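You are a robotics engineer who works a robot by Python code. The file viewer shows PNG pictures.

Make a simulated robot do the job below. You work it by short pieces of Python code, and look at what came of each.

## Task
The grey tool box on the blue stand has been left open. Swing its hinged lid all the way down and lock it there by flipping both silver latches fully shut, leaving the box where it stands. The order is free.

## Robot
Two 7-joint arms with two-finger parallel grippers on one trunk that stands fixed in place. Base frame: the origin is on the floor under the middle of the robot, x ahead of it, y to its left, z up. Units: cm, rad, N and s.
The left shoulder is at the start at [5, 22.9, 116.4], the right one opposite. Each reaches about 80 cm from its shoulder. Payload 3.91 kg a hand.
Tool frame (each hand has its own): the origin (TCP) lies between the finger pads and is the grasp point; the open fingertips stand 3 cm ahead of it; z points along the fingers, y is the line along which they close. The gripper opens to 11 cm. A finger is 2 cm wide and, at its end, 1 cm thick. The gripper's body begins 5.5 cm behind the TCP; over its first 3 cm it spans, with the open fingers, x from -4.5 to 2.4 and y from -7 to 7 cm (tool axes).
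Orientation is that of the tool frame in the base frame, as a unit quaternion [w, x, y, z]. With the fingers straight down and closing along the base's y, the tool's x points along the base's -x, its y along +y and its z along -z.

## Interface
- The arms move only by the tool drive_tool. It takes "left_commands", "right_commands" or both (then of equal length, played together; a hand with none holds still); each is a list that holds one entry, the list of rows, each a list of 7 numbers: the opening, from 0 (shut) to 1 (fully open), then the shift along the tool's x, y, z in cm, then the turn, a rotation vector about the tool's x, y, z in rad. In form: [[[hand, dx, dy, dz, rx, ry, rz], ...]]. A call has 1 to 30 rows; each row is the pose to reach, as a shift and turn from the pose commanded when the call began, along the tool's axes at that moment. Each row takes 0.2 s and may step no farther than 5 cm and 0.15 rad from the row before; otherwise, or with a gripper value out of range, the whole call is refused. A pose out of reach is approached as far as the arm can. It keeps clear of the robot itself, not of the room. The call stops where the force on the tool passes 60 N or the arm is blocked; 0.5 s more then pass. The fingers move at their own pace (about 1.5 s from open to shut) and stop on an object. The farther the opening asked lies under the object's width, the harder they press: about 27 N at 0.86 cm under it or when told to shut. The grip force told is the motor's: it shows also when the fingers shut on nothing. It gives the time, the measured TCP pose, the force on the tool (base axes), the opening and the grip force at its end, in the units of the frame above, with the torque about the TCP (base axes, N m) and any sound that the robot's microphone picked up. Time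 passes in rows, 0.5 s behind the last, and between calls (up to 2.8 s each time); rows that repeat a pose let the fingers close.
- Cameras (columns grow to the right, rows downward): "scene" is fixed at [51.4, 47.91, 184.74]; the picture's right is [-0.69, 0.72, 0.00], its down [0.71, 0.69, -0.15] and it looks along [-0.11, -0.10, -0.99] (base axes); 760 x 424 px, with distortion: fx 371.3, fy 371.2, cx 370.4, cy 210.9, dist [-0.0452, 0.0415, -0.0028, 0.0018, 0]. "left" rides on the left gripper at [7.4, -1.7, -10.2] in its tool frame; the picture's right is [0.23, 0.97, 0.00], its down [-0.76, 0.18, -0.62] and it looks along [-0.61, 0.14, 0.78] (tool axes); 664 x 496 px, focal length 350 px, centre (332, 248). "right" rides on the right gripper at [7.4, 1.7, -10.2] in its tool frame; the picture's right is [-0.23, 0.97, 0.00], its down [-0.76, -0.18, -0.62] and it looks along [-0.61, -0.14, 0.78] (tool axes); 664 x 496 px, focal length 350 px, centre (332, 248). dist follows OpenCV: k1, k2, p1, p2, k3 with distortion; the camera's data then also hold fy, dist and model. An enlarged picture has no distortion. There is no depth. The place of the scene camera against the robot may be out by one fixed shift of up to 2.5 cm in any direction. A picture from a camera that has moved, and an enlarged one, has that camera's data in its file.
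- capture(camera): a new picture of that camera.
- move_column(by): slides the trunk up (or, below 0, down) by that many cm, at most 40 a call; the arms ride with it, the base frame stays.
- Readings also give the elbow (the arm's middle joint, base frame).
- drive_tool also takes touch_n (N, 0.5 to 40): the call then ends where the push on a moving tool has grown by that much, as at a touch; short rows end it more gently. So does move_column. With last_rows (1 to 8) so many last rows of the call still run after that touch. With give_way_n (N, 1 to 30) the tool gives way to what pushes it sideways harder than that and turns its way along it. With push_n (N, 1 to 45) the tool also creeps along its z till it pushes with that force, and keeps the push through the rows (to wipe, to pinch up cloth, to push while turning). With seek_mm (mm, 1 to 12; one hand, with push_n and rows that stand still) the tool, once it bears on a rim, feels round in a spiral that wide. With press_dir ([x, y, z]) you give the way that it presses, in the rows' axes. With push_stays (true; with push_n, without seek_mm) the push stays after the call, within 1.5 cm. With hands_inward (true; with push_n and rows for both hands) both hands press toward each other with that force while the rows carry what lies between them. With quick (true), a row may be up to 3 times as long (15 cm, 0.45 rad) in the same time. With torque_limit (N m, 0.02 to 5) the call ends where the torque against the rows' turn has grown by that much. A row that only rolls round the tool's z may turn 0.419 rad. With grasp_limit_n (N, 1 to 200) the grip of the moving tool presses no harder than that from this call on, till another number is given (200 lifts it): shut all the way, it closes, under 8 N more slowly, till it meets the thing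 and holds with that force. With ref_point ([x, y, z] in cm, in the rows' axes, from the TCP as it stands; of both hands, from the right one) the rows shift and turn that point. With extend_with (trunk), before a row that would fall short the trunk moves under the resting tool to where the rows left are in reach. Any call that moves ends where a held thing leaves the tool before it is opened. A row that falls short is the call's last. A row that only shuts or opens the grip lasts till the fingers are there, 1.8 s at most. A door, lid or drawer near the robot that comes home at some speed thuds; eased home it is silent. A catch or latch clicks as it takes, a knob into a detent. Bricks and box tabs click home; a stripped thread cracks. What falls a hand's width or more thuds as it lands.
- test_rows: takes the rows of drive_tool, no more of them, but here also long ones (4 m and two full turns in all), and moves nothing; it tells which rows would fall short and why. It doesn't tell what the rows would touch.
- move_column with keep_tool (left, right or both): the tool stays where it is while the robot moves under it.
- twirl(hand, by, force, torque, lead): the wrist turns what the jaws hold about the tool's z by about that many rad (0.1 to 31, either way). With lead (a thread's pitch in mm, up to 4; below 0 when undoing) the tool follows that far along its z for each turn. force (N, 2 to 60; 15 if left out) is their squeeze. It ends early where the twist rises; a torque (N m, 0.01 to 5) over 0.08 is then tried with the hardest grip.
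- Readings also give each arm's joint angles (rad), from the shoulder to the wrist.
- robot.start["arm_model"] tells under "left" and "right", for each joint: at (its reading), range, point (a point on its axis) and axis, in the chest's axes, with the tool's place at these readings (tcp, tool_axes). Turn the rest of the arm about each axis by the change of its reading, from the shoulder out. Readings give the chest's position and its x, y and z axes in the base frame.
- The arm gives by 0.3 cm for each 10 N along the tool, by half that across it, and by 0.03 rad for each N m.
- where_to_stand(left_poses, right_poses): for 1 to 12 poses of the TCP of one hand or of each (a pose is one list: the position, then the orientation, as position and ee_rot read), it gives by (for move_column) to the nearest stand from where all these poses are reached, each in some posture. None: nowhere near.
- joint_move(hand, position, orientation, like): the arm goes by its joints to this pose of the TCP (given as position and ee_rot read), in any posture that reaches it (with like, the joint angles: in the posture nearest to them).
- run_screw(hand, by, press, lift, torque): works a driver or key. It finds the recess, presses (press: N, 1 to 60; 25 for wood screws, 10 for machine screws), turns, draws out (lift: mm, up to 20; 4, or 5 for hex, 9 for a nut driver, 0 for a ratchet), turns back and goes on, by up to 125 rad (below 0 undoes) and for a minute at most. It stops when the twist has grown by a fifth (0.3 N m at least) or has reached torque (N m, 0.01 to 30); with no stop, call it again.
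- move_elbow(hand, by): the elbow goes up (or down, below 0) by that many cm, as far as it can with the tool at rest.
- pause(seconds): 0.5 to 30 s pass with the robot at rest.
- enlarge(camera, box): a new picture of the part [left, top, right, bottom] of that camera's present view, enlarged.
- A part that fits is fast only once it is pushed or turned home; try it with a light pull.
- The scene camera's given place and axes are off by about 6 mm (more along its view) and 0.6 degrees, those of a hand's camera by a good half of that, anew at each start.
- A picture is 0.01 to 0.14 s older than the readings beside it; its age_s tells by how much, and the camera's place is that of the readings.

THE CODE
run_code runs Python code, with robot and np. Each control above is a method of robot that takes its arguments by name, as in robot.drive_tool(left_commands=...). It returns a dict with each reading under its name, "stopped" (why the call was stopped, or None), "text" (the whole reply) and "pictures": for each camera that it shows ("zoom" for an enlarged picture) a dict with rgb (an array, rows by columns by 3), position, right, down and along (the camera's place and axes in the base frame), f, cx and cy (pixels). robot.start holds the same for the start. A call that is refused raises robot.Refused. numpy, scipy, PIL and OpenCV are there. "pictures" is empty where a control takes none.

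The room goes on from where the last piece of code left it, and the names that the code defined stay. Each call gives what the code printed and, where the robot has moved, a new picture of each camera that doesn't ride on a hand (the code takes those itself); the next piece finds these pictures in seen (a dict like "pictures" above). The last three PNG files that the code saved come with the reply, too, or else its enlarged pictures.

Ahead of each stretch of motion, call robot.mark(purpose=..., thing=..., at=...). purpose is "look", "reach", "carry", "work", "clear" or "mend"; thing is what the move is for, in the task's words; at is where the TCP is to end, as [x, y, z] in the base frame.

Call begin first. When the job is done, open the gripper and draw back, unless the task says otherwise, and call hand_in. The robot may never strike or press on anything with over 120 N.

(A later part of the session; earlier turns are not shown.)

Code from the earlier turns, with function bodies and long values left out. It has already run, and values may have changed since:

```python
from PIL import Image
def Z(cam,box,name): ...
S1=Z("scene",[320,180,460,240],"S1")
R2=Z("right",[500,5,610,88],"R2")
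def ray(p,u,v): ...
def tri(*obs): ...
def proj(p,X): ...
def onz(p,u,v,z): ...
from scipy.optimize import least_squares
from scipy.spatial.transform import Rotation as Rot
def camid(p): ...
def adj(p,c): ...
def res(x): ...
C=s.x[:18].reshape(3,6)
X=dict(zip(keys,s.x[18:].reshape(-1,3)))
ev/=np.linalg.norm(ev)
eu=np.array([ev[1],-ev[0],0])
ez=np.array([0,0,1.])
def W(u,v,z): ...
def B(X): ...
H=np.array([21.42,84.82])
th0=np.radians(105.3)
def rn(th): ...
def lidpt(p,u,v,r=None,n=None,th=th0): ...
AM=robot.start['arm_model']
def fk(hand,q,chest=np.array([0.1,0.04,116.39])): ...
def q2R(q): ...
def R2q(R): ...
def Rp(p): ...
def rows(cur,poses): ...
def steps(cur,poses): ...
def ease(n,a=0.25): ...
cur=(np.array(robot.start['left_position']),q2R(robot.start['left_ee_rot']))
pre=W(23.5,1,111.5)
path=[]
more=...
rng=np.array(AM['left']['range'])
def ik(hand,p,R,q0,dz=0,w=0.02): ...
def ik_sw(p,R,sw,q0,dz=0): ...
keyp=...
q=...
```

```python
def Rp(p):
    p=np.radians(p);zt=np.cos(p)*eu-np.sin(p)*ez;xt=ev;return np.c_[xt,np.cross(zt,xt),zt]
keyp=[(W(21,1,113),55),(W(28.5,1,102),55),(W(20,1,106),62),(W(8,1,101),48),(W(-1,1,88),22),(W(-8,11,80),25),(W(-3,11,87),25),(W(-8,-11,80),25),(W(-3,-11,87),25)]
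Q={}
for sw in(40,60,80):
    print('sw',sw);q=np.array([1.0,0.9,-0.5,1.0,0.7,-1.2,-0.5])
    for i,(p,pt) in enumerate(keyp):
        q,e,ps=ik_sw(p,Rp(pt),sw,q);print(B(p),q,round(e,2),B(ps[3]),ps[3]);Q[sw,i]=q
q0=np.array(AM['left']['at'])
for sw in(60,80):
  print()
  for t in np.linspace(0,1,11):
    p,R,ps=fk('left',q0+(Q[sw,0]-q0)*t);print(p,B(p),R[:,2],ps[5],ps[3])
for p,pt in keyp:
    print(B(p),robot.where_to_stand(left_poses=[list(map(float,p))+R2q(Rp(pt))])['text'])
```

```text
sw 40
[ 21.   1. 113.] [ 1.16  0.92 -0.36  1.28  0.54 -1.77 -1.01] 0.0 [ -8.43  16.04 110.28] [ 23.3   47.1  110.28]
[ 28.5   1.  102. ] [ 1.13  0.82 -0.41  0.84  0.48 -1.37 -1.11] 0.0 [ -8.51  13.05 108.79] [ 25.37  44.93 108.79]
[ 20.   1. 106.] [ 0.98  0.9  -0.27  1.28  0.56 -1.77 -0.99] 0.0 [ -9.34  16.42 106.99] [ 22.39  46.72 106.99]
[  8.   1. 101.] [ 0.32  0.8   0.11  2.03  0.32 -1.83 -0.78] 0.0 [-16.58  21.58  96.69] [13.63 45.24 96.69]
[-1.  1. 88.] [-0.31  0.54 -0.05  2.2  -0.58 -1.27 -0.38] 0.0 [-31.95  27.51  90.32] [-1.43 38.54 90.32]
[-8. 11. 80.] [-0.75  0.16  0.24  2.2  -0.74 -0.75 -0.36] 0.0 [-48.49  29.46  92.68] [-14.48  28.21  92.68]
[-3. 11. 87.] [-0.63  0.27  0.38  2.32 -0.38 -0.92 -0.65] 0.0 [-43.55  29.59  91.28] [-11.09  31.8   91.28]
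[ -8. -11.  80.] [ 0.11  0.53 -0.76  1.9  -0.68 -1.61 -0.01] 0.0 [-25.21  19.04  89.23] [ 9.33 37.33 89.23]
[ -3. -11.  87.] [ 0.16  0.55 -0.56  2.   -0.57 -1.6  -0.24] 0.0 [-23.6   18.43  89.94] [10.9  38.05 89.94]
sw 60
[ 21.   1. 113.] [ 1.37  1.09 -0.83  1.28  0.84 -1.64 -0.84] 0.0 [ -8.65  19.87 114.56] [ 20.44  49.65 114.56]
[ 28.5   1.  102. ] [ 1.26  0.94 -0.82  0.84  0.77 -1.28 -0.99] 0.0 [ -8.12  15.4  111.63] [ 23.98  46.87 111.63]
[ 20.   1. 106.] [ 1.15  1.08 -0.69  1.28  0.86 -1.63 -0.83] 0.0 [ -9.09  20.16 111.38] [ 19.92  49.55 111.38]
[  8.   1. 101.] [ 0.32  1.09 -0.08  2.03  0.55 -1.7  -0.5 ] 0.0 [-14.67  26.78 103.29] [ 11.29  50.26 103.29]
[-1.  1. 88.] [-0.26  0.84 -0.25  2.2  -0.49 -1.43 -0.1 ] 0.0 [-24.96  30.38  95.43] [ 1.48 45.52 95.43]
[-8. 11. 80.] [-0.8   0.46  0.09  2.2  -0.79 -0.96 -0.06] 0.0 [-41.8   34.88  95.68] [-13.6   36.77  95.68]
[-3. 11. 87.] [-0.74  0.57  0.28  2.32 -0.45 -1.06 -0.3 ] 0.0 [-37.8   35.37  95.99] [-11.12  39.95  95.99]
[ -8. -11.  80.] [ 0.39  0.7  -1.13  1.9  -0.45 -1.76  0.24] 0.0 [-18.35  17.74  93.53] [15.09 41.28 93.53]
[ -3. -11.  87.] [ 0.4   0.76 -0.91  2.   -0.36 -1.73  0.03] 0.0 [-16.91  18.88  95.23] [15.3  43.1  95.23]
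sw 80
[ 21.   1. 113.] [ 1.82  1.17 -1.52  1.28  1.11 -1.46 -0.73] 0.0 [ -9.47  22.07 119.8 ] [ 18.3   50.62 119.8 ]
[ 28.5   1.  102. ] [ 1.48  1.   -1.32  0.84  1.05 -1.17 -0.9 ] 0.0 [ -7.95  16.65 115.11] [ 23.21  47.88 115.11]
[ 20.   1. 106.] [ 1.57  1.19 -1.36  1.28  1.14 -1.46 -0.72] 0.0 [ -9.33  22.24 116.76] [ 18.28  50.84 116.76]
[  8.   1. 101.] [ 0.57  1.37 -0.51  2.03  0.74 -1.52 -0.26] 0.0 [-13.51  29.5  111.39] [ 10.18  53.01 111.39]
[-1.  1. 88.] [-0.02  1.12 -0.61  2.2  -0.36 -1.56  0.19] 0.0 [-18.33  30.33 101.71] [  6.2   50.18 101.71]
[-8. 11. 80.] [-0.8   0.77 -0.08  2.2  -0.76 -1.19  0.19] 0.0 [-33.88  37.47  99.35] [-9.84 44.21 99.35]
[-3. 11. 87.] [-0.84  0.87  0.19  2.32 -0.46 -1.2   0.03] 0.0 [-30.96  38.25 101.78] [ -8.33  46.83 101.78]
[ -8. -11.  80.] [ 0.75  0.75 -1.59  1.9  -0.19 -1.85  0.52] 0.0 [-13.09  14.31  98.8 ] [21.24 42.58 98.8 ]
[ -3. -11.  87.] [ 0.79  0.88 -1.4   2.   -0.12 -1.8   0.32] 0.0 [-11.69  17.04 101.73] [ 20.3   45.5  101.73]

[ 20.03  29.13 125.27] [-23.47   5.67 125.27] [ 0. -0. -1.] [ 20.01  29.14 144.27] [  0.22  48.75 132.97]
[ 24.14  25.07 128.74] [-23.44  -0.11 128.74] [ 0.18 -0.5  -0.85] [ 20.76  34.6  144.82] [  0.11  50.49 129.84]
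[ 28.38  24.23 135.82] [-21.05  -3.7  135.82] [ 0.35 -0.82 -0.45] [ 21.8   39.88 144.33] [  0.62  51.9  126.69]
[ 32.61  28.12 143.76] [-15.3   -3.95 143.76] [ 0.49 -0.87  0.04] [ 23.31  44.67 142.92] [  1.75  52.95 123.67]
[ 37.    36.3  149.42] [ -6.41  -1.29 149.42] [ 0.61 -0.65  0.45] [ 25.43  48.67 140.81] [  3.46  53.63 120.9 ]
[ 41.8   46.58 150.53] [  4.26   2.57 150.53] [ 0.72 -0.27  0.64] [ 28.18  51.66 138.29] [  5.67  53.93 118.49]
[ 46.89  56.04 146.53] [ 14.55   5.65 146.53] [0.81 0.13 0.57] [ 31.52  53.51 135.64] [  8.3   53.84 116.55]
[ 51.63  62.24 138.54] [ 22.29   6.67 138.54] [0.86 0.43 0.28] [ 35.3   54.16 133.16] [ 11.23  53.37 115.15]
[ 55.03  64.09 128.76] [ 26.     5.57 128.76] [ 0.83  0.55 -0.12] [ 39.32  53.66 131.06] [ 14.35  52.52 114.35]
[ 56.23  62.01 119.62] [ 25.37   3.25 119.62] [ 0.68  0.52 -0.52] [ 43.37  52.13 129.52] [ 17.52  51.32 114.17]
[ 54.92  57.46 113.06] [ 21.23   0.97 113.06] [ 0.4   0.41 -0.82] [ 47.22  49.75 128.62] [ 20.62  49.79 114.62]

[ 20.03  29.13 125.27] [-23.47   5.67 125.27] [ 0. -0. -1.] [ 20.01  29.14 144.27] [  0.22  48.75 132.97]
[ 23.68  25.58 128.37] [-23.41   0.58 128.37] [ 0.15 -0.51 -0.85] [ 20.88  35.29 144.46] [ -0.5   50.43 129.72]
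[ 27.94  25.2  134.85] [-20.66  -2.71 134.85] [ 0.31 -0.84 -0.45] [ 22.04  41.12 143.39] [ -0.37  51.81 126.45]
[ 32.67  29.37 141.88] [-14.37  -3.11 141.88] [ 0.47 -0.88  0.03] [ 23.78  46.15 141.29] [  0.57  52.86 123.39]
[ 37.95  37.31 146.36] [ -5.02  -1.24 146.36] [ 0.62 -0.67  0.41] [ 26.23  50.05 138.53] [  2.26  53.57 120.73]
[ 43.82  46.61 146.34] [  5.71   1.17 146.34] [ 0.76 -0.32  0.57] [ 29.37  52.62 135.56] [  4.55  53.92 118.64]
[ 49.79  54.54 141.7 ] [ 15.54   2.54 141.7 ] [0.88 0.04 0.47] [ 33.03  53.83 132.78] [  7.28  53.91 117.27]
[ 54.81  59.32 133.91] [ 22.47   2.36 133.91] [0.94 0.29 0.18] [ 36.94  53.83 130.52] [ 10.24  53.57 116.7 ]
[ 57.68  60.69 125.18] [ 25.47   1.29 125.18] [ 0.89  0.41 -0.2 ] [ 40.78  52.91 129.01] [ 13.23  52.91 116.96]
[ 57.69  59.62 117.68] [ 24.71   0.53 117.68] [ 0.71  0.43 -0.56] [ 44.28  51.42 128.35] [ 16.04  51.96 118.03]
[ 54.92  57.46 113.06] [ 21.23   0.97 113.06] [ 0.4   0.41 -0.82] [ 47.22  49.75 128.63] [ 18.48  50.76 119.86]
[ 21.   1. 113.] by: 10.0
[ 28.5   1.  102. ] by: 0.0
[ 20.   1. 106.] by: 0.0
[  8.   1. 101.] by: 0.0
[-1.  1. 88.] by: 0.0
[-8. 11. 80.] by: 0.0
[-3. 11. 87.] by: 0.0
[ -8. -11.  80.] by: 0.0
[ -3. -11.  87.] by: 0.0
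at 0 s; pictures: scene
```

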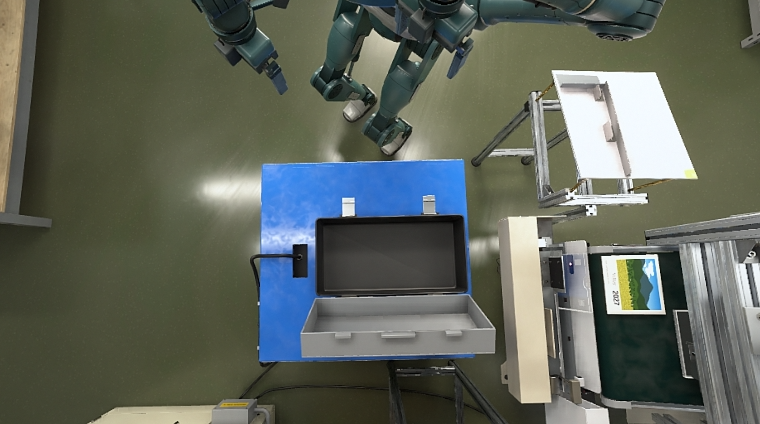

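```python
S5=Z("scene",[455,55,715,235],"S5")
L5=Z("left",[500,0,664,140],"L5")
S6=Z("scene",[280,0,680,170],"S6")
```

```text
S5 2.32 times; it has an f, cx and cy of its own (422, 760, 3) 860.9 -119.1 363.1
L5 3.54 times; it has an f, cx and cy of its own (496, 664, 3) 1241.6 -512.2 878.6
S6 1.89 times; it has an f, cx and cy of its own (422, 760, 3) 700.1 172.5 414.1
at 0 s; pictures: S5.png, L5.png, S6.png
```

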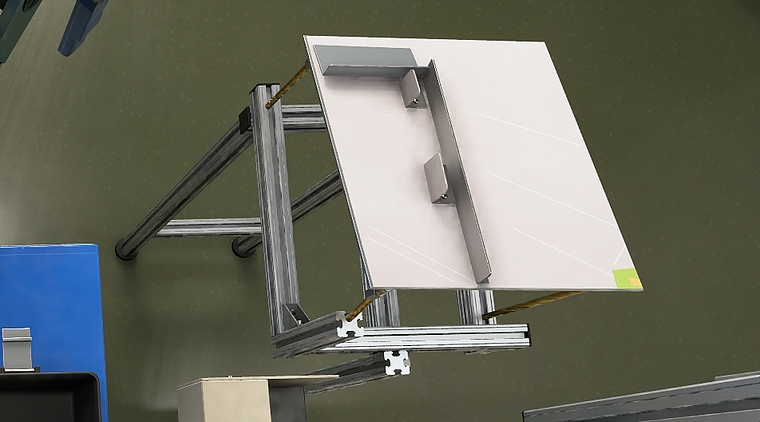

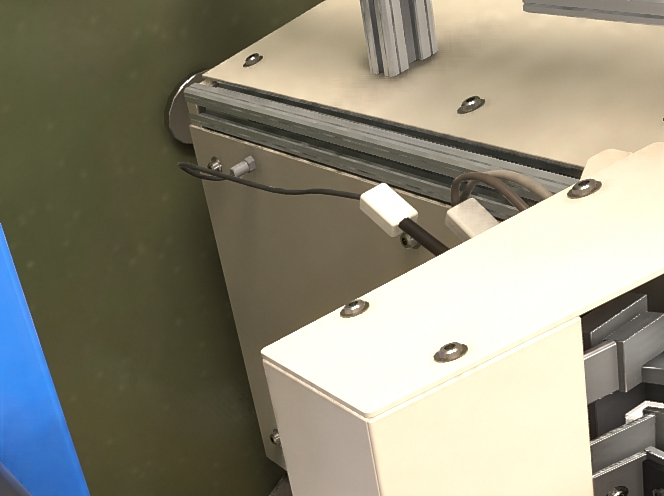

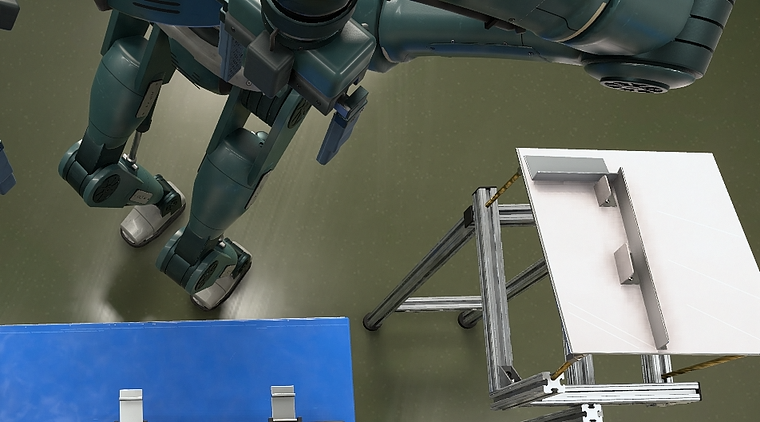

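```python
a5=adj(S5,C[0])
f=B(onz(a5,126,250,0));print(f,B(onz(a5,243,247,0)))
def onax(p,u,v,ax,val):
    o,d=ray(p,u,v);ob=B(o);db=np.array([d@eu,d@ev,d[2]]);return ob+db*(val-ob[ax])/db[ax]
for px in[(265,100),(304,36),(368,289),(349,325)]:
    print(px,onax(a5,*px,1,f[1]),onax(a5,*px,1,f[1]-3))
print(B(tri((a5,200,380),(adj(L5,C[1]),368,416))[0]))
```

```text
[-36.56  48.41   0.  ] [-36.6   73.81   0.  ]
(265, 100) [-38.16  48.41  69.95] [-35.26  45.41  76.29]
(304, 36) [-41.05  48.41  81.68] [-37.99  45.41  87.37]
(368, 289) [-7.03 48.41 89.71] [-5.89 45.41 94.94]
(349, 325) [-3.88 48.41 85.2 ] [-2.91 45.41 90.69]
[ 2.07 30.92 85.59]
at 0 s; pictures: none, as the robot has not moved
```

```python
def show(r):
    global last,meas
    last=r;meas=(np.array(r['left_position']),q2R(r['left_ee_rot']))
    print('stopped',r['stopped'],'t',r['t'],'B',B(meas[0]),'pitch',round(float(np.degrees(np.arcsin(-meas[1][2,2]))),1),'gap',r['left_finger_gap'],r['left_finger_force'])
    F=np.array(r['left_force']);print('F uvz',np.array([F@eu,F@ev,F[2]]),'q',r['left_joint angles'],'elbow',B(r['left_elbow']),'chest',r.get('chest position'))
    for ln in r['text'].split('\n'):
        if not ln.startswith(('t:','left_','right_','chest','trunk')): print('  >',ln)
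def cap(name,cam='left'):
    p=robot.capture(camera=cam)['pictures'][cam];Image.fromarray(p['rgb']).save(name+'.png');return p
pre=W(21.5,1,112.6)
robot.mark(purpose="reach",thing="hinged lid of the grey tool box",at=list(map(float,pre)))
r_=robot.joint_move(hand="left",position=list(map(float,pre)),orientation=R2q(Rp(55)),like=[1.5,1.12,-1.1,1.25,0.95,-1.55,-0.8])
show(r_)
M1=cap('M1')
```

```text
stopped None t 4.8 B [ 21.48   1.11 112.62] pitch 55.0 gap 11.0 0.1
F uvz [-0.07 -0.35 -0.2 ] q [1.553, 1.147, -1.14, 1.258, 0.979, -1.539, -0.785] elbow [ -8.87  21.02 117.17] chest [0.1, 0.04, 116.44]
at 5 s; pictures: scene, M1.png
```

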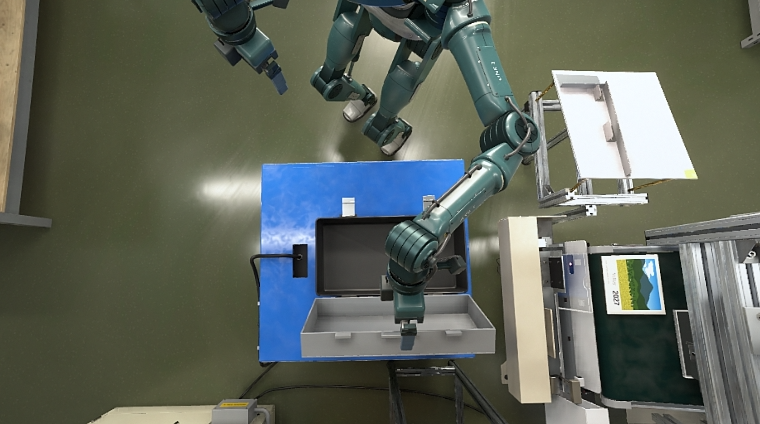

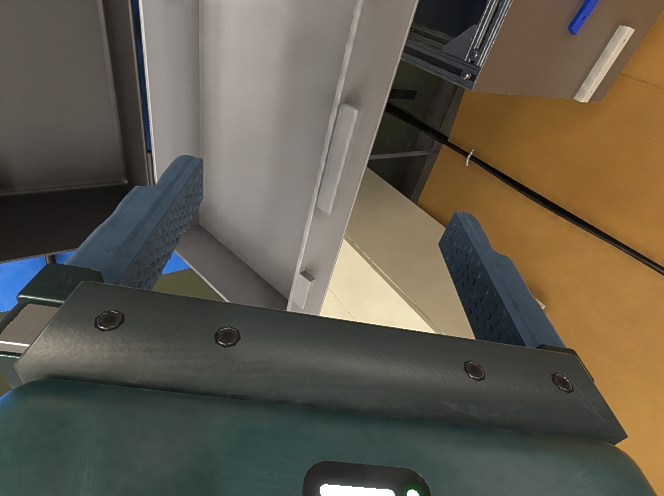

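```python
import cv2
Rl0=q2R(robot.start['left_ee_rot'])
CL=np.r_[Rl0.T@C[1,:3],Rl0.T@C[1,3:]]
def adjL(p,R): return adj(p,np.r_[R@CL[:3],R@CL[3:]])
def Lid(r,v,n,th):
    R_,N_=rn(th);x=H+r*R_+n*N_;return W(x[0],v,x[1])
def boxedges(f,a,b):
    import itertools
    cs=list(itertools.product(*zip(a,b)));return [(f(*c),f(*d)) for i,c in enumerate(cs) for d in cs[i+1:] if sum(x!=y for x,y in zip(c,d))==1]
def draw(p,segs,name,col=(255,0,0)):
    im=np.ascontiguousarray(p['rgb']).copy()
    for a,b in segs:
        for t in np.linspace(0,1,max(4,int(np.linalg.norm(b-a)*4))):
            x=a+(b-a)*t
            if (x-p['position'])@p['along']>1:
                uv=proj(p,x)
                if np.abs(uv).max()<3000: cv2.circle(im,(int(round(uv[0])),int(round(uv[1]))),1,col,-1)
    Image.fromarray(im).save(name+'.png')
def lidsegs(th):
    f=lambda r,v,n:Lid(r,v,n,th)
    return boxedges(f,(0.3,-19.8,0),(20.5,19.8,5.4))+boxedges(f,(20.5,-3.48,0.23),(21.8,3.48,0.85))+boxedges(f,(20.5,-12.7,0.1),(21.7,-9.45,0.7))+boxedges(f,(20.5,9.45,0.1),(21.7,12.7,0.7))
def fingsegs(pose,g):
    f=lambda x,y,z:pose[0]+pose[1]@np.array([x,y,z])
    return boxedges(f,(-1,g/2,-3),(1,g/2+1,3))+boxedges(f,(-1,-g/2-1,-3),(1,-g/2,3))
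poseM1=meas
M1z=Z('left',[260,80,420,230],'M1z');M1y=Z('left',[170,200,350,330],'M1y')
draw(adjL(M1,meas[1]),lidsegs(th0)+fingsegs(meas,11),'ov')
```

```text
M1z 3.31 times; it has an f, cx and cy of its own (496, 664, 3) 1158.8 305.5 555.5
M1y 3.69 times; it has an f, cx and cy of its own (496, 664, 3) 1292.8 597.6 185.3
at 5 s; pictures: M1z.png, M1y.png, ov.png
```

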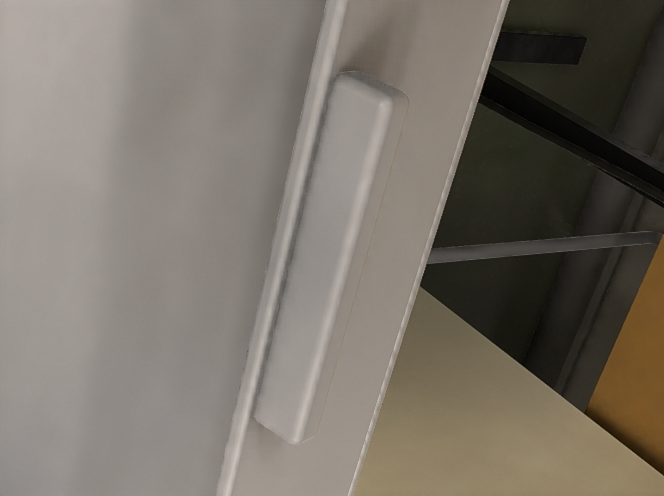

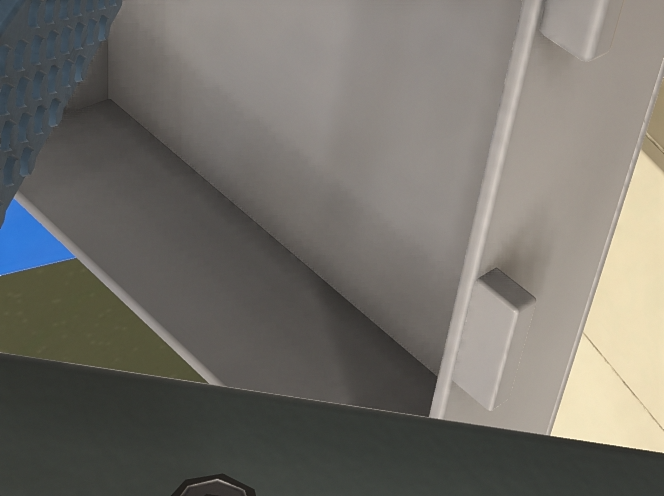

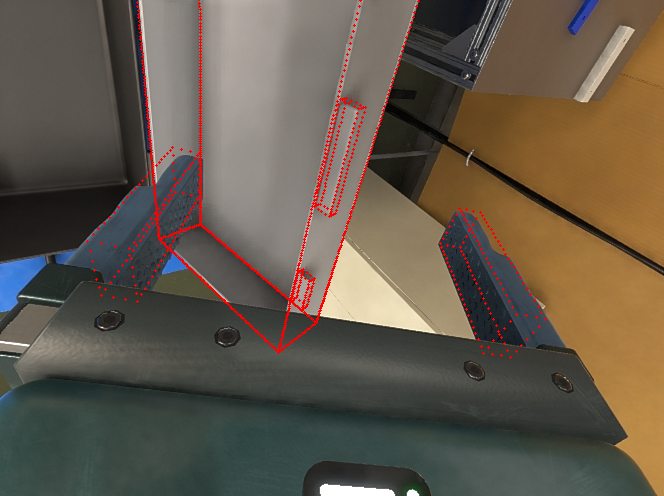

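```python
from scipy.interpolate import PchipInterpolator as PI
pit=PI([-3,0,15,30,50,70,85,105.3],[20,22,33,42,52,58,59,55])
ovl=PI([-3,0,15,30,60,85,105.3],[1.7,1.6,1.4,1.45,1.6,1.9,2.1])
E=np.array([20.5,5.4]);G=5.8
def cage(thd,v=1.0,g=G):
    p=float(pit(thd));a=np.radians(p-thd);zt=np.array([-np.cos(a),-np.sin(a)]);c=np.array([-np.sin(a),np.cos(a)])
    t=E-c*G/2+zt*(float(ovl(thd))-3)
    return Lid(t[0],v,t[1],np.radians(thd)),Rp(p),g
cur=(pre,Rp(55))
g0=cage(105.3);print(B(g0[0]))
path=[]
for i,s_ in enumerate(ease(9,0.35)):
    path.append((cur[0]+(g0[0]-cur[0])*s_,Rp(55),11-4.0*((i+1)/9)))
for s_ in ease(9,0.4): path.append(cage(105.3+(84-105.3)*s_))
rest=[cage(t) for t in np.linspace(75,0,10)]
print(steps(cur,path))
t_=robot.test_rows(left_commands=rows(cur,path+rest))['text'];print(t_)
if 'every row' in t_:
    robot.mark(purpose="work",thing="hinged lid of the grey tool box",at=list(map(float,path[-1][0])))
    r_=robot.drive_tool(left_commands=rows(cur,path),grasp_limit_n=8);show(r_);cur=path[-1][:2];print(B(cur[0]))
    M2=cap('M2');draw(adjL(M2,meas[1]),lidsegs(np.radians(84)),'ov')
```

```text
[ 29.15   1.   102.24]
(np.float64(2.200720728603831), 0.017118144085407537)
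every row is in reach
stopped None t 8.8 B [ 21.49   1.04 105.41] pitch 58.8 gap 5.96 0.8
F uvz [2.19 0.21 3.6 ] q [1.384, 1.162, -1.117, 1.264, 1.005, -1.447, -0.74] elbow [ -9.01  21.47 114.55] chest [0.09, 0.03, 116.43]
  > left joints allow a turn about the tool's z of: [2.269, -3.84]
[ 21.59   1.   105.23]
at 9 s; pictures: scene, M2.png, ov.png
```

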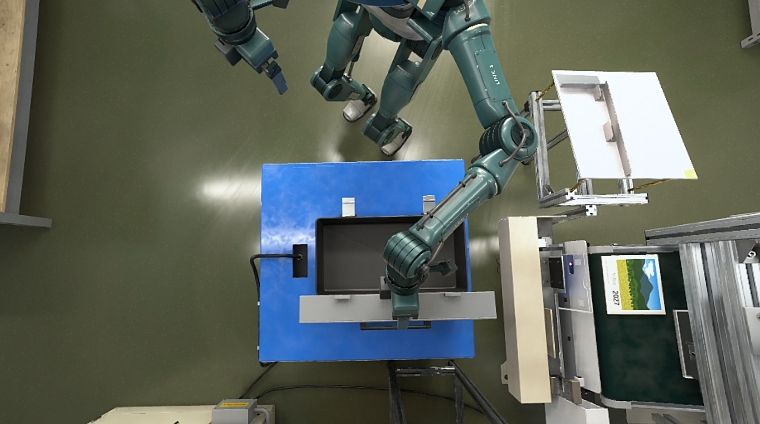

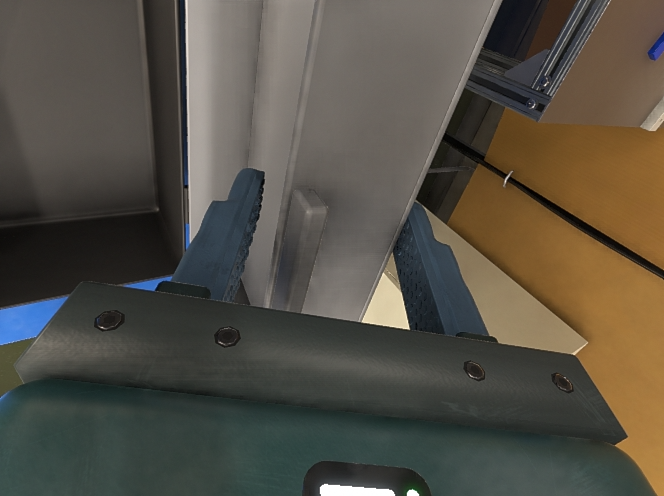

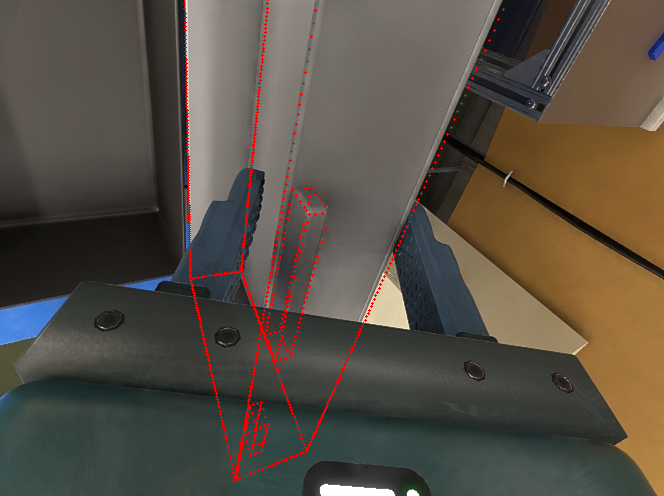

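```python
poseM2=meas
path=[cage(84+(12-84)*s_) for s_ in ease(22,0.25)]
print(steps(cur,path))
robot.mark(purpose="work",thing="hinged lid of the grey tool box",at=list(map(float,path[-1][0])))
r_=robot.drive_tool(left_commands=rows(cur,path));show(r_);cur=path[-1][:2];print(B(cur[0]))
def bodysegs(): return boxedges(W,(0.92,-19.8,72.3),(21.12,19.8,84.82))+[(X[a+' '+k+'1'],X[a+' '+k+'2']) for a in 'AB' for k in('tip','rib','hinge')]
M3=cap('M3');poseM3=meas;draw(adjL(M3,meas[1]),lidsegs(np.radians(12))+bodysegs(),'ov')
R3=Z('right',[444,0,664,220],'R3')
```

```text
(np.float64(1.6800620477155788), 0.043658919738974136)
stopped None t 13.4 B [-0.2   1.13 92.57] pitch 30.7 gap 6.0 6.4
F uvz [ 2.05 -1.06 -0.4 ] q [0.97, 1.412, -1.508, 2.321, 0.12, -1.569, 0.367] elbow [-12.86  29.59 112.48] chest [0.02, 0.06, 116.26]
  > left joints allow a turn about the tool's z of: [3.316, -2.618]
[-0.36  1.   92.69]
R3 2.25 times; it has an f, cx and cy of its own (496, 664, 3) 790.1 -84.5 559.1
at 13 s; pictures: scene, M3.png, ov.png, R3.png
```

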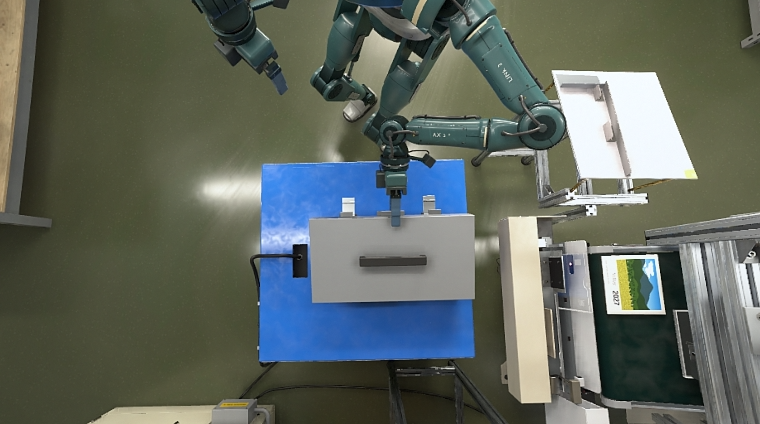

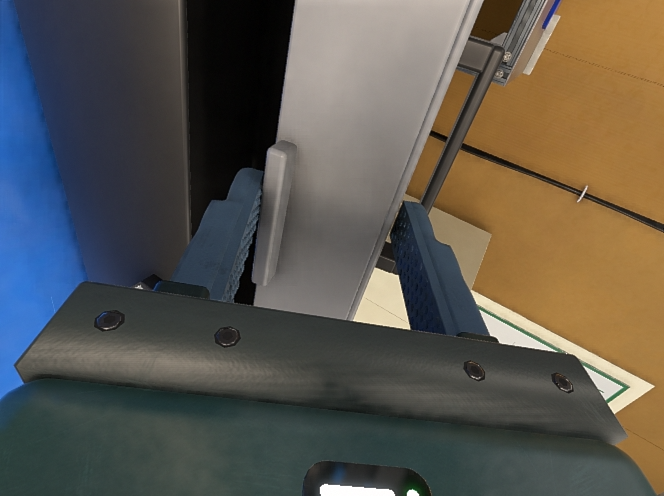

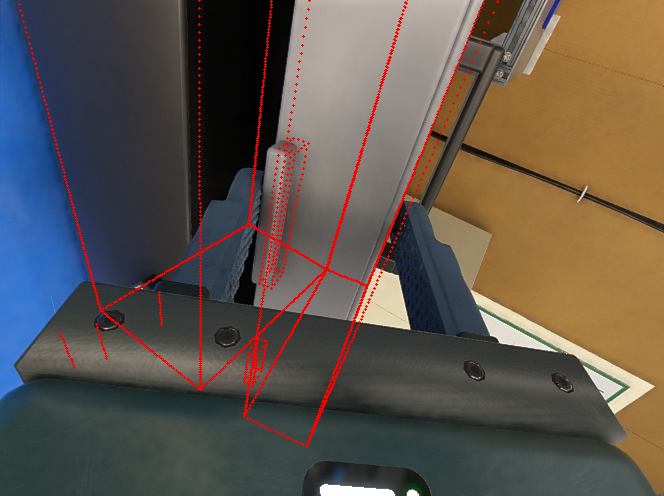

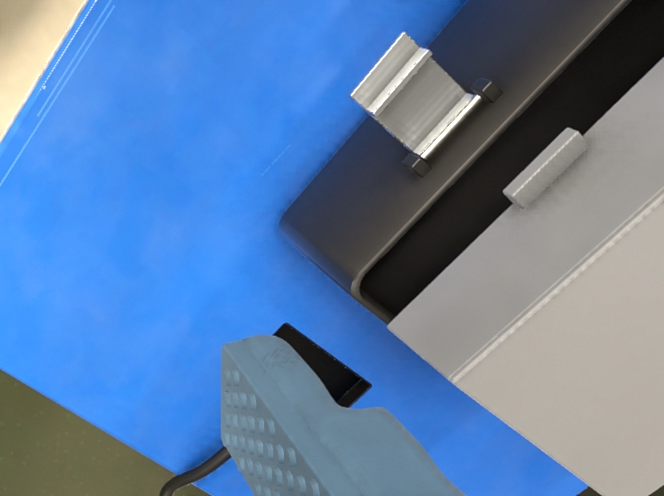

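```python
M3z=Z('left',[160,110,320,230],'M3z')
R2b=Z("right",[500,5,610,88],"R2b")
S1b=Z("scene",[320,180,460,240],"S1b")
aM=adjL(M3,poseM3[1])
for px in[(188,100),(186,10),(190,220)]:
    print(onax(aM,*px,0,0.92))
print('bottom',onax(aM,16,0,0,0.92),onax(aM,85,270,0,0.92))
```

```text
M3z 4.13 times; it has an f, cx and cy of its own (496, 664, 3) 1448.5 712.3 570.4
R2b 5.98 times; it has an f, cx and cy of its own (496, 664, 3) 2094.3 -1000.6 1452.1
S1b 5.42 times; it has an f, cx and cy of its own (422, 760, 3) 2011.6 273.5 215.4
[ 0.92  3.21 84.17]
[ 0.92  6.48 84.17]
[ 0.92 -3.11 84.12]
bottom [ 0.92  4.04 72.13] [  0.92 -15.23  71.57]
at 13 s; pictures: M3z.png, R2b.png, S1b.png
```

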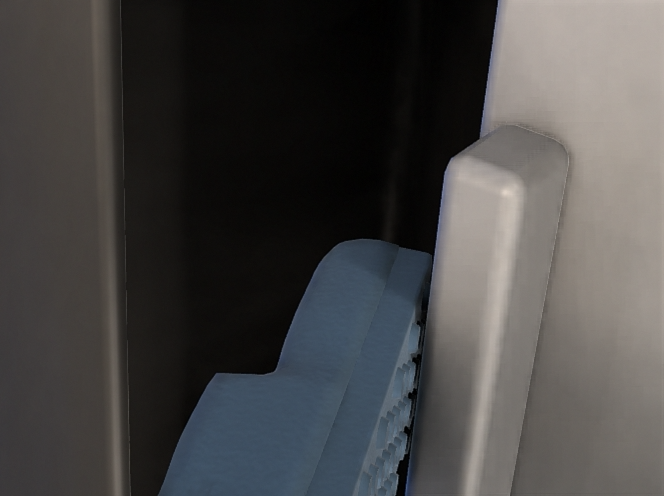

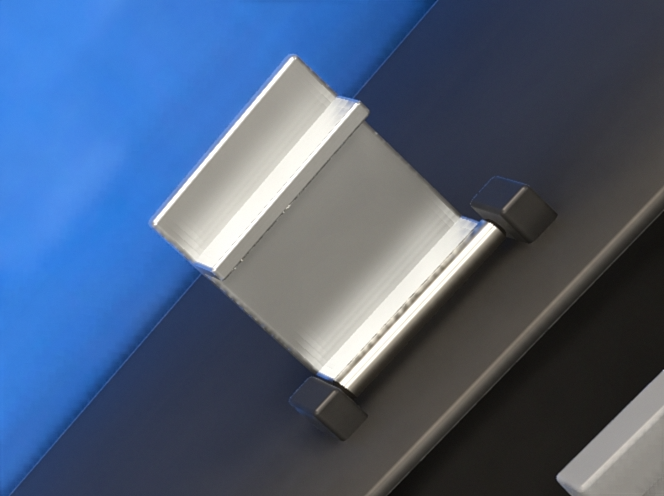

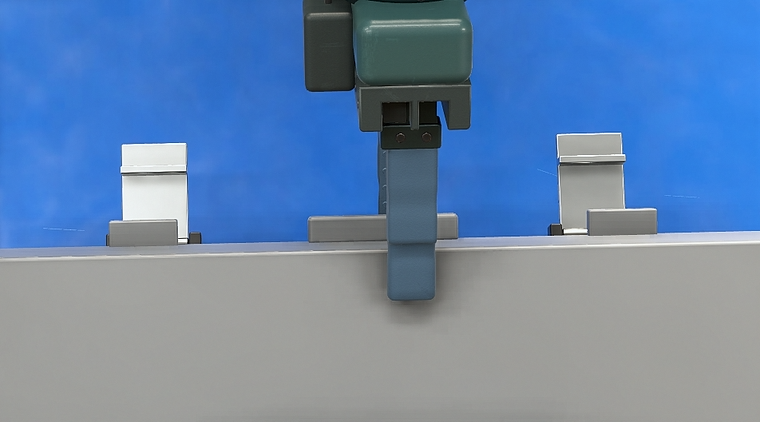

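```python
aS=adj(S1b,C[0]);aMz=adjL(M3z,poseM3[1])
T=lambda x,y,z,pose=None:(pose or meas)[0]+(pose or meas)[1]@np.array([x,y,z])
print('upper tip',B(T(0,3.4,3)),proj(aS,T(0,3.4,3)),B(onz(aS,412,300,94.0)))
print('lower tip',B(T(0,-3,3)),proj(aMz,T(1,-3,3)),proj(M3z,T(1,-3,3)), onax(aMz,431,254,1,2.1))
x,e=tri((aS,458,212),(aMz,516,190));print('lip top outer corner',B(x),e)
x,e=tri((aS,459,238),(aMz,568,148));print('lip top base corner',B(x),e)
print('lip lower outer',onax(aMz,447,165,1,3.5))
print('rim from scene',B(onz(aS,380,243,84.3)))
print('lid top edge',B(onz(aS,380,249,93.8)),onax(aM,432,130,0,2.4))
aR=adj(R3,C[2])
x,e=tri((aS,177,220),(aR,574,128));print('catch',B(x),e)
```

```text
upper tip [ 4.12  1.12 93.96] [414.57 293.67] [ 4.4   0.99 94.  ]
lower tip [ 0.85  1.13 88.46] [427.56 224.04] [423.27 199.44] [ 0.44  2.1  88.84]
lip top outer corner [-0.06  3.46 90.02] [0.05, 0.05]
lip top base corner [ 1.12  3.47 89.75] [0.07, 0.07]
lip lower outer [-0.38  3.5  89.5 ]
rim from scene [ 0.6   0.13 84.3 ]
lid top edge [ 2.08 -0.34 93.8 ] [ 2.4   5.44 94.07]
catch [ 0.   -9.5  89.83] [0.01, 0.01]
at 13 s; pictures: none, as the robot has not moved
```

```python
path=[]
for s_ in ease(12,0.25):
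    p,R,g=cage(12+(-2.6-12)*s_);path.append((p+min(1,1.5*s_)*(-0.12*eu-0.3*ez),R,g))
robot.mark(purpose="work",thing="hinged lid of the grey tool box",at=list(map(float,path[-1][0])))
r_=robot.drive_tool(left_commands=rows(cur,path),touch_n=7);show(r_);print(B(path[-1][0]))
print('lower tip',B(T(0,-3,3)))
M4=cap('M4');poseM4=meas
R4=Z('right',[484,0,664,180],'R4')
S7=Z("scene",[320,180,460,240],"S7")
```

```text
stopped stopped in row 10 (left hand): the force on the tool changed by as much as was asked; the commanded pose now lies on the row's line, as far along as the tool got t 16.4 B [-1.57  1.1  88.29] pitch 21.6 gap 6.04 7.5
F uvz [-0.78  1.91  0.5 ] q [0.826, 1.278, -1.609, 2.227, -0.194, -1.689, 0.522] elbow [-12.21  26.95 108.77] chest [-0.02, 0.04, 116.26]
  > left joints allow a turn about the tool's z of: [3.84, -2.618]
  > heard: thud
  > stopped in row 10 (left hand): the force on the tool changed by as much as was asked; the commanded pose now lies on the row's line, as far along as the tool got
[-1.66  1.   86.72]
lower tip [ 0.12  1.1  84.4 ]
R4 2.76 times; it has an f, cx and cy of its own (496, 664, 3) 965.7 -250.8 683.4
S7 5.42 times; it has an f, cx and cy of its own (422, 760, 3) 2011.6 273.5 215.4
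at 16 s; pictures: scene, M4.png, R4.png, S7.png
```

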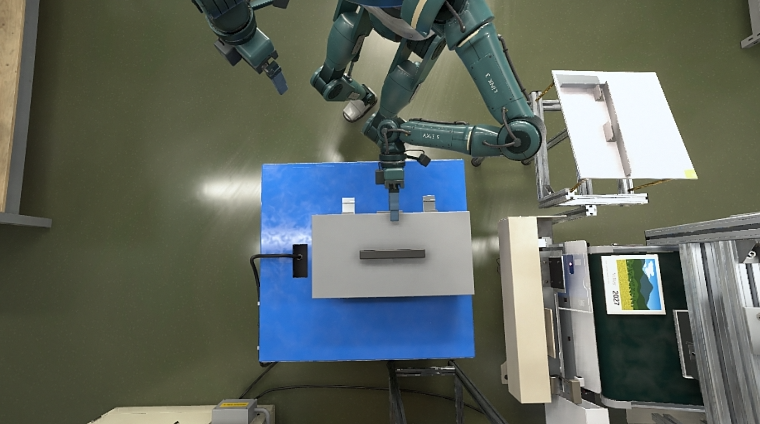

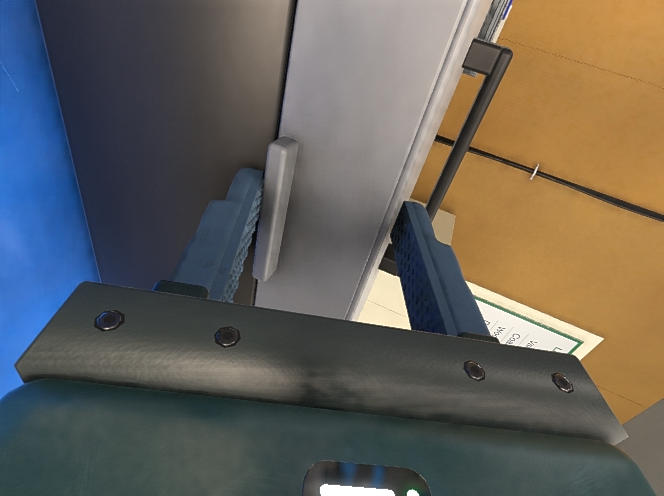

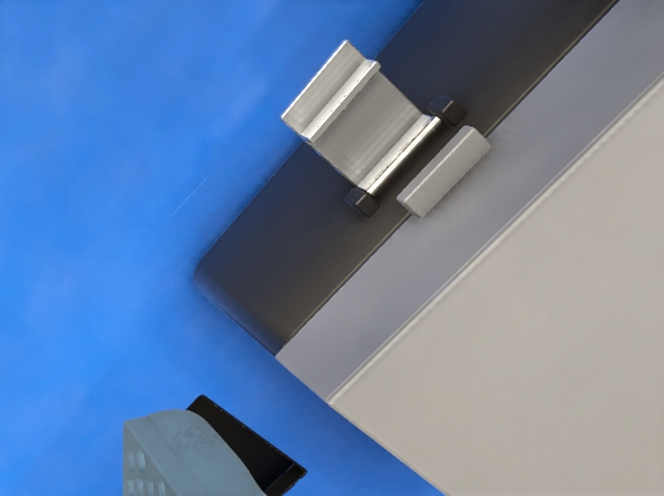

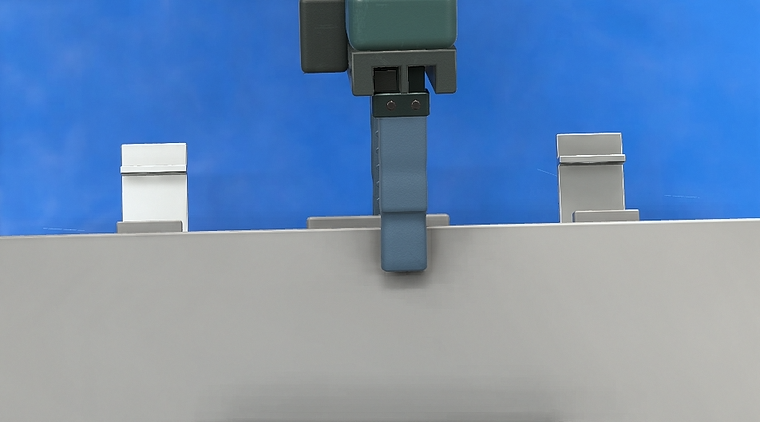

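```python
from scipy.interpolate import CubicSpline
def spline(wp,n,a=0.3):
    wp=np.array(wp,float);d=np.r_[0,np.cumsum(np.linalg.norm(np.diff(wp[:,:3],axis=0),axis=1))]
    return PI(d/d[-1],wp)(ease(n,a))
def tipc(u,v,z,p,g=0):
    R=Rp(p);return W(u,v,z)-2.0*R[:,2],R,g
cur=meas
c0=B(T(0,0,2));print(c0)
wp=[[*c0,21.6,7.4],[-3.8,0.6,87.3,22,6.5],[-7.6,-3.5,82.8,23,0],[-7.4,-8.5,79.0,24,0],[-5.2,-11.1,78.3,24,0]]
path=[(cur[0],cur[1],7.4)]+[tipc(*w) for w in spline(wp,14)]
Hl=np.array([-0.3,81.85])
def lat(phi,v,s=4.3,d=2.15,p=24,Hh=None):
    f=np.radians(phi);c=(Hl if Hh is None else Hh)+s*np.array([-np.sin(f),np.cos(f)])+d*np.array([-np.cos(f),-np.sin(f)])
    return tipc(c[0],v,c[1],p)
rest=[lat(f,-11.1) for f in(90,45,0)]+[tipc(-8,0,82,24),tipc(-5.2,11.1,78.3,24)]+[lat(f,11.1) for f in(90,45,0)]
t_=robot.test_rows(left_commands=rows(cur,path+rest))['text'];print(t_,steps(cur,path))
if 'every row' in t_:
    robot.mark(purpose="reach",thing="right-hand silver latch",at=list(map(float,path[-1][0])))
    r_=robot.drive_tool(left_commands=rows(cur,path),grasp_limit_n=200);show(r_);cur=path[-1][:2];print(B(cur[0]))
    M5=cap('M5');poseM5=meas
    R5=Z('right',[464,0,664,180],'R5')
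```

```text
[ 0.29  1.11 87.55]
every row is in reach (np.float64(2.4395762739448714), 0.007754488385636812)
stopped None t 20.0 B [ -6.96 -11.25  79.02] pitch 24.1 gap 0.0 21.1
F uvz [ 0.14 -0.57  0.5 ] q [0.75, 0.745, -1.597, 1.845, -0.202, -1.819, 0.531] elbow [-12.79  14.13  98.42] chest [-0.0, 0.05, 116.42]
  > left joints allow a turn about the tool's z of: [4.189, -3.316]
[ -7.03 -11.1   79.11]
R5 2.76 times; it has an f, cx and cy of its own (496, 664, 3) 965.7 -250.8 683.4
at 20 s; pictures: scene, M5.png, R5.png
```

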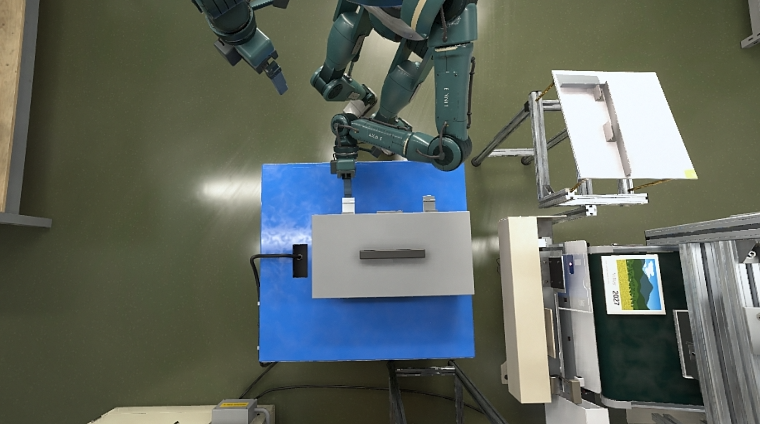

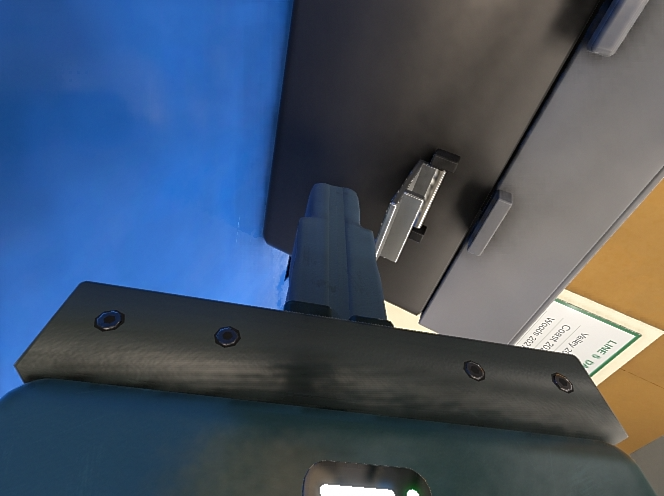

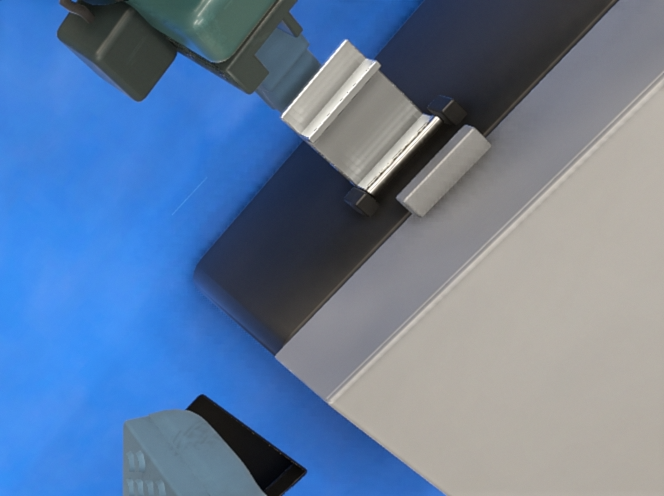

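```python
M5z=Z('left',[345,135,525,275],'M5z')
M5f=Z('left',[270,165,400,265],'M5f')
```

```text
M5z 3.54 times; it has an f, cx and cy of its own (496, 664, 3) 1241.6 -32.9 400.3
M5f 4.96 times; it has an f, cx and cy of its own (496, 664, 3) 1738.3 317.1 411.7
at 20 s; pictures: M5z.png, M5f.png
```

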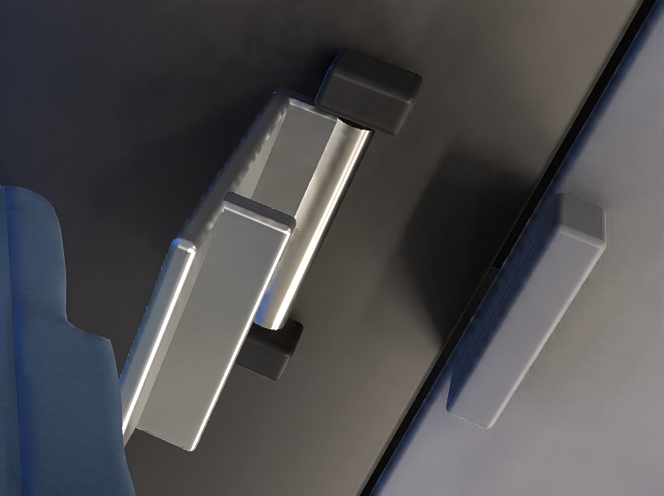

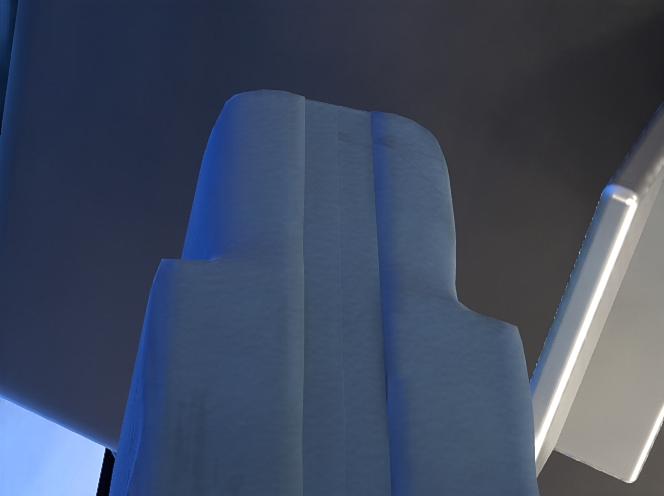

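```python
a=adjL(M5z,poseM5[1]);aR2=adj(R2,C[2]);aS1=adj(S1,C[0])
for nm,o in{'tip':[(a,192,245),(aR2,293,55),(aS1,186,143)],'rib':[(a,293,227),(aR2,361,103),(aS1,187,166)],'ribfar':[(a,192,450),(aR2,215,273),(aS1,120,168)],'hinge':[(a,354,122),(aR2,495,231),(aS1,188,241)],'hingefar':[(a,268,323),(aR2,341,390),(aS1,121,243)]}.items():
    x,e=tri(*o);print(nm,B(x),e)
for nm,px in{'tip outer':(174,240),'tip inner':(194,247),'heel':(278,90),'rib root':(225,200),'rib end':(294,228),'rib end in':(297,219),'hinge':(354,122),'catch lo out':(560,226),'catch hi out':(605,246),'catch hi in':(606,207),'catch lo in':(559,192),'gap lo':(545,175),'gap hi':(555,181)}.items():
    print(nm,onax(a,*px,1,-9.45))
af=adjL(M5f,poseM5[1])
for px in[(340,104),(378,112),(415,120),(440,145),(452,190),(457,298),(516,326),(536,450),(300,96),(240,92),(218,115),(203,160),(162,260),(117,460)]:
    o,d=ray(af,*px);ot=poseM5[1].T@(o-poseM5[0]);dt=poseM5[1].T@d;print(px,ot+dt*(1-ot[0])/dt[0])
```

```text
tip [-5.16 -9.42 80.56] [0.11, 0.18, 0.14]
rib [-3.82 -9.39 81.41] [0.13, 0.19, 0.13]
ribfar [ -3.8  -12.77  81.42] [0.13, 0.2, 0.13]
hinge [ 0.11 -9.41 81.57] [0.2, 0.28, 0.19]
hingefar [  0.07 -12.8   81.61] [0.13, 0.2, 0.14]
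tip outer [-5.19 -9.45 80.26]
tip inner [-5.16 -9.45 80.48]
heel [ 0.04 -9.45 80.28]
rib root [-3.83 -9.45 80.48]
rib end [-3.82 -9.45 81.31]
rib end in [-3.57 -9.45 81.3 ]
hinge [-0.04 -9.45 81.4 ]
catch lo out [-0.8  -9.45 84.26]
catch hi out [-0.87 -9.45 84.83]
catch hi in [ 0.44 -9.45 84.84]
catch lo in [ 0.32 -9.45 84.21]
gap lo [ 0.73 -9.45 84.  ]
gap hi [ 0.66 -9.45 84.15]
(340, 104) [1.   0.01 3.09]
(378, 112) [1.   0.34 3.09]
(415, 120) [1.   0.67 3.08]
(440, 145) [1.   0.87 2.74]
(452, 190) [1.   0.93 2.03]
(457, 298) [1.   0.87 0.47]
(516, 326) [1.   1.31 0.25]
(536, 450) [ 1.    1.31 -1.17]
(300, 96) [ 1.   -0.34  3.08]
(240, 92) [ 1.   -0.85  2.93]
(218, 115) [ 1.   -1.02  2.47]
(203, 160) [ 1.   -1.11  1.71]
(162, 260) [ 1.   -1.33  0.22]
(117, 460) [ 1.   -1.44 -2.03]
at 20 s; pictures: none, as the robot has not moved
```

```python
Hl=np.array([0.0,81.45])
def latchpath(v):
    P_=[tipc(-5.0,v,78.7,24)]
    for f in[84,73,61,49,38,28,20,14,9,5,1.5,-2,-5]:
        P_.append(lat(f,v,s=4.2+0.4*max(0,(f-50)/34),d=2.3))
    return P_
path=latchpath(-11.05)
robot.mark(purpose="work",thing="right-hand silver latch",at=list(map(float,path[-1][0])))
r_=robot.drive_tool(left_commands=rows(cur,path),touch_n=14);show(r_);print(B(path[-1][0]),'centre',B(T(0,0,2)))
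M6=Z('left',[230,110,430,270],'M6');poseM6=meas
R6=Z('right',[464,0,664,180],'R6')
S8=Z("scene",[320,180,460,240],"S8")
```

```text
stopped None t 24.3 B [ -4.08 -11.23  86.47] pitch 24.6 gap 0.0 21.4
F uvz [-3.82  0.43 -2.  ] q [0.878, 0.864, -1.524, 2.004, -0.087, -1.836, 0.396] elbow [-11.1   15.69 102.5 ] chest [-0.09, -0.02, 116.28]
  > left joints allow a turn about the tool's z of: [4.014, -3.665]
  > heard: click
[ -3.75 -11.05  86.65] centre [ -2.26 -11.23  85.64]
M6 3.10 times; it has an f, cx and cy of its own (496, 664, 3) 1086.4 338.2 427.8
R6 2.76 times; it has an f, cx and cy of its own (496, 664, 3) 965.7 -250.8 683.4
S8 5.42 times; it has an f, cx and cy of its own (422, 760, 3) 2011.6 273.5 215.4
at 24 s; pictures: scene, M6.png, R6.png, S8.png
```

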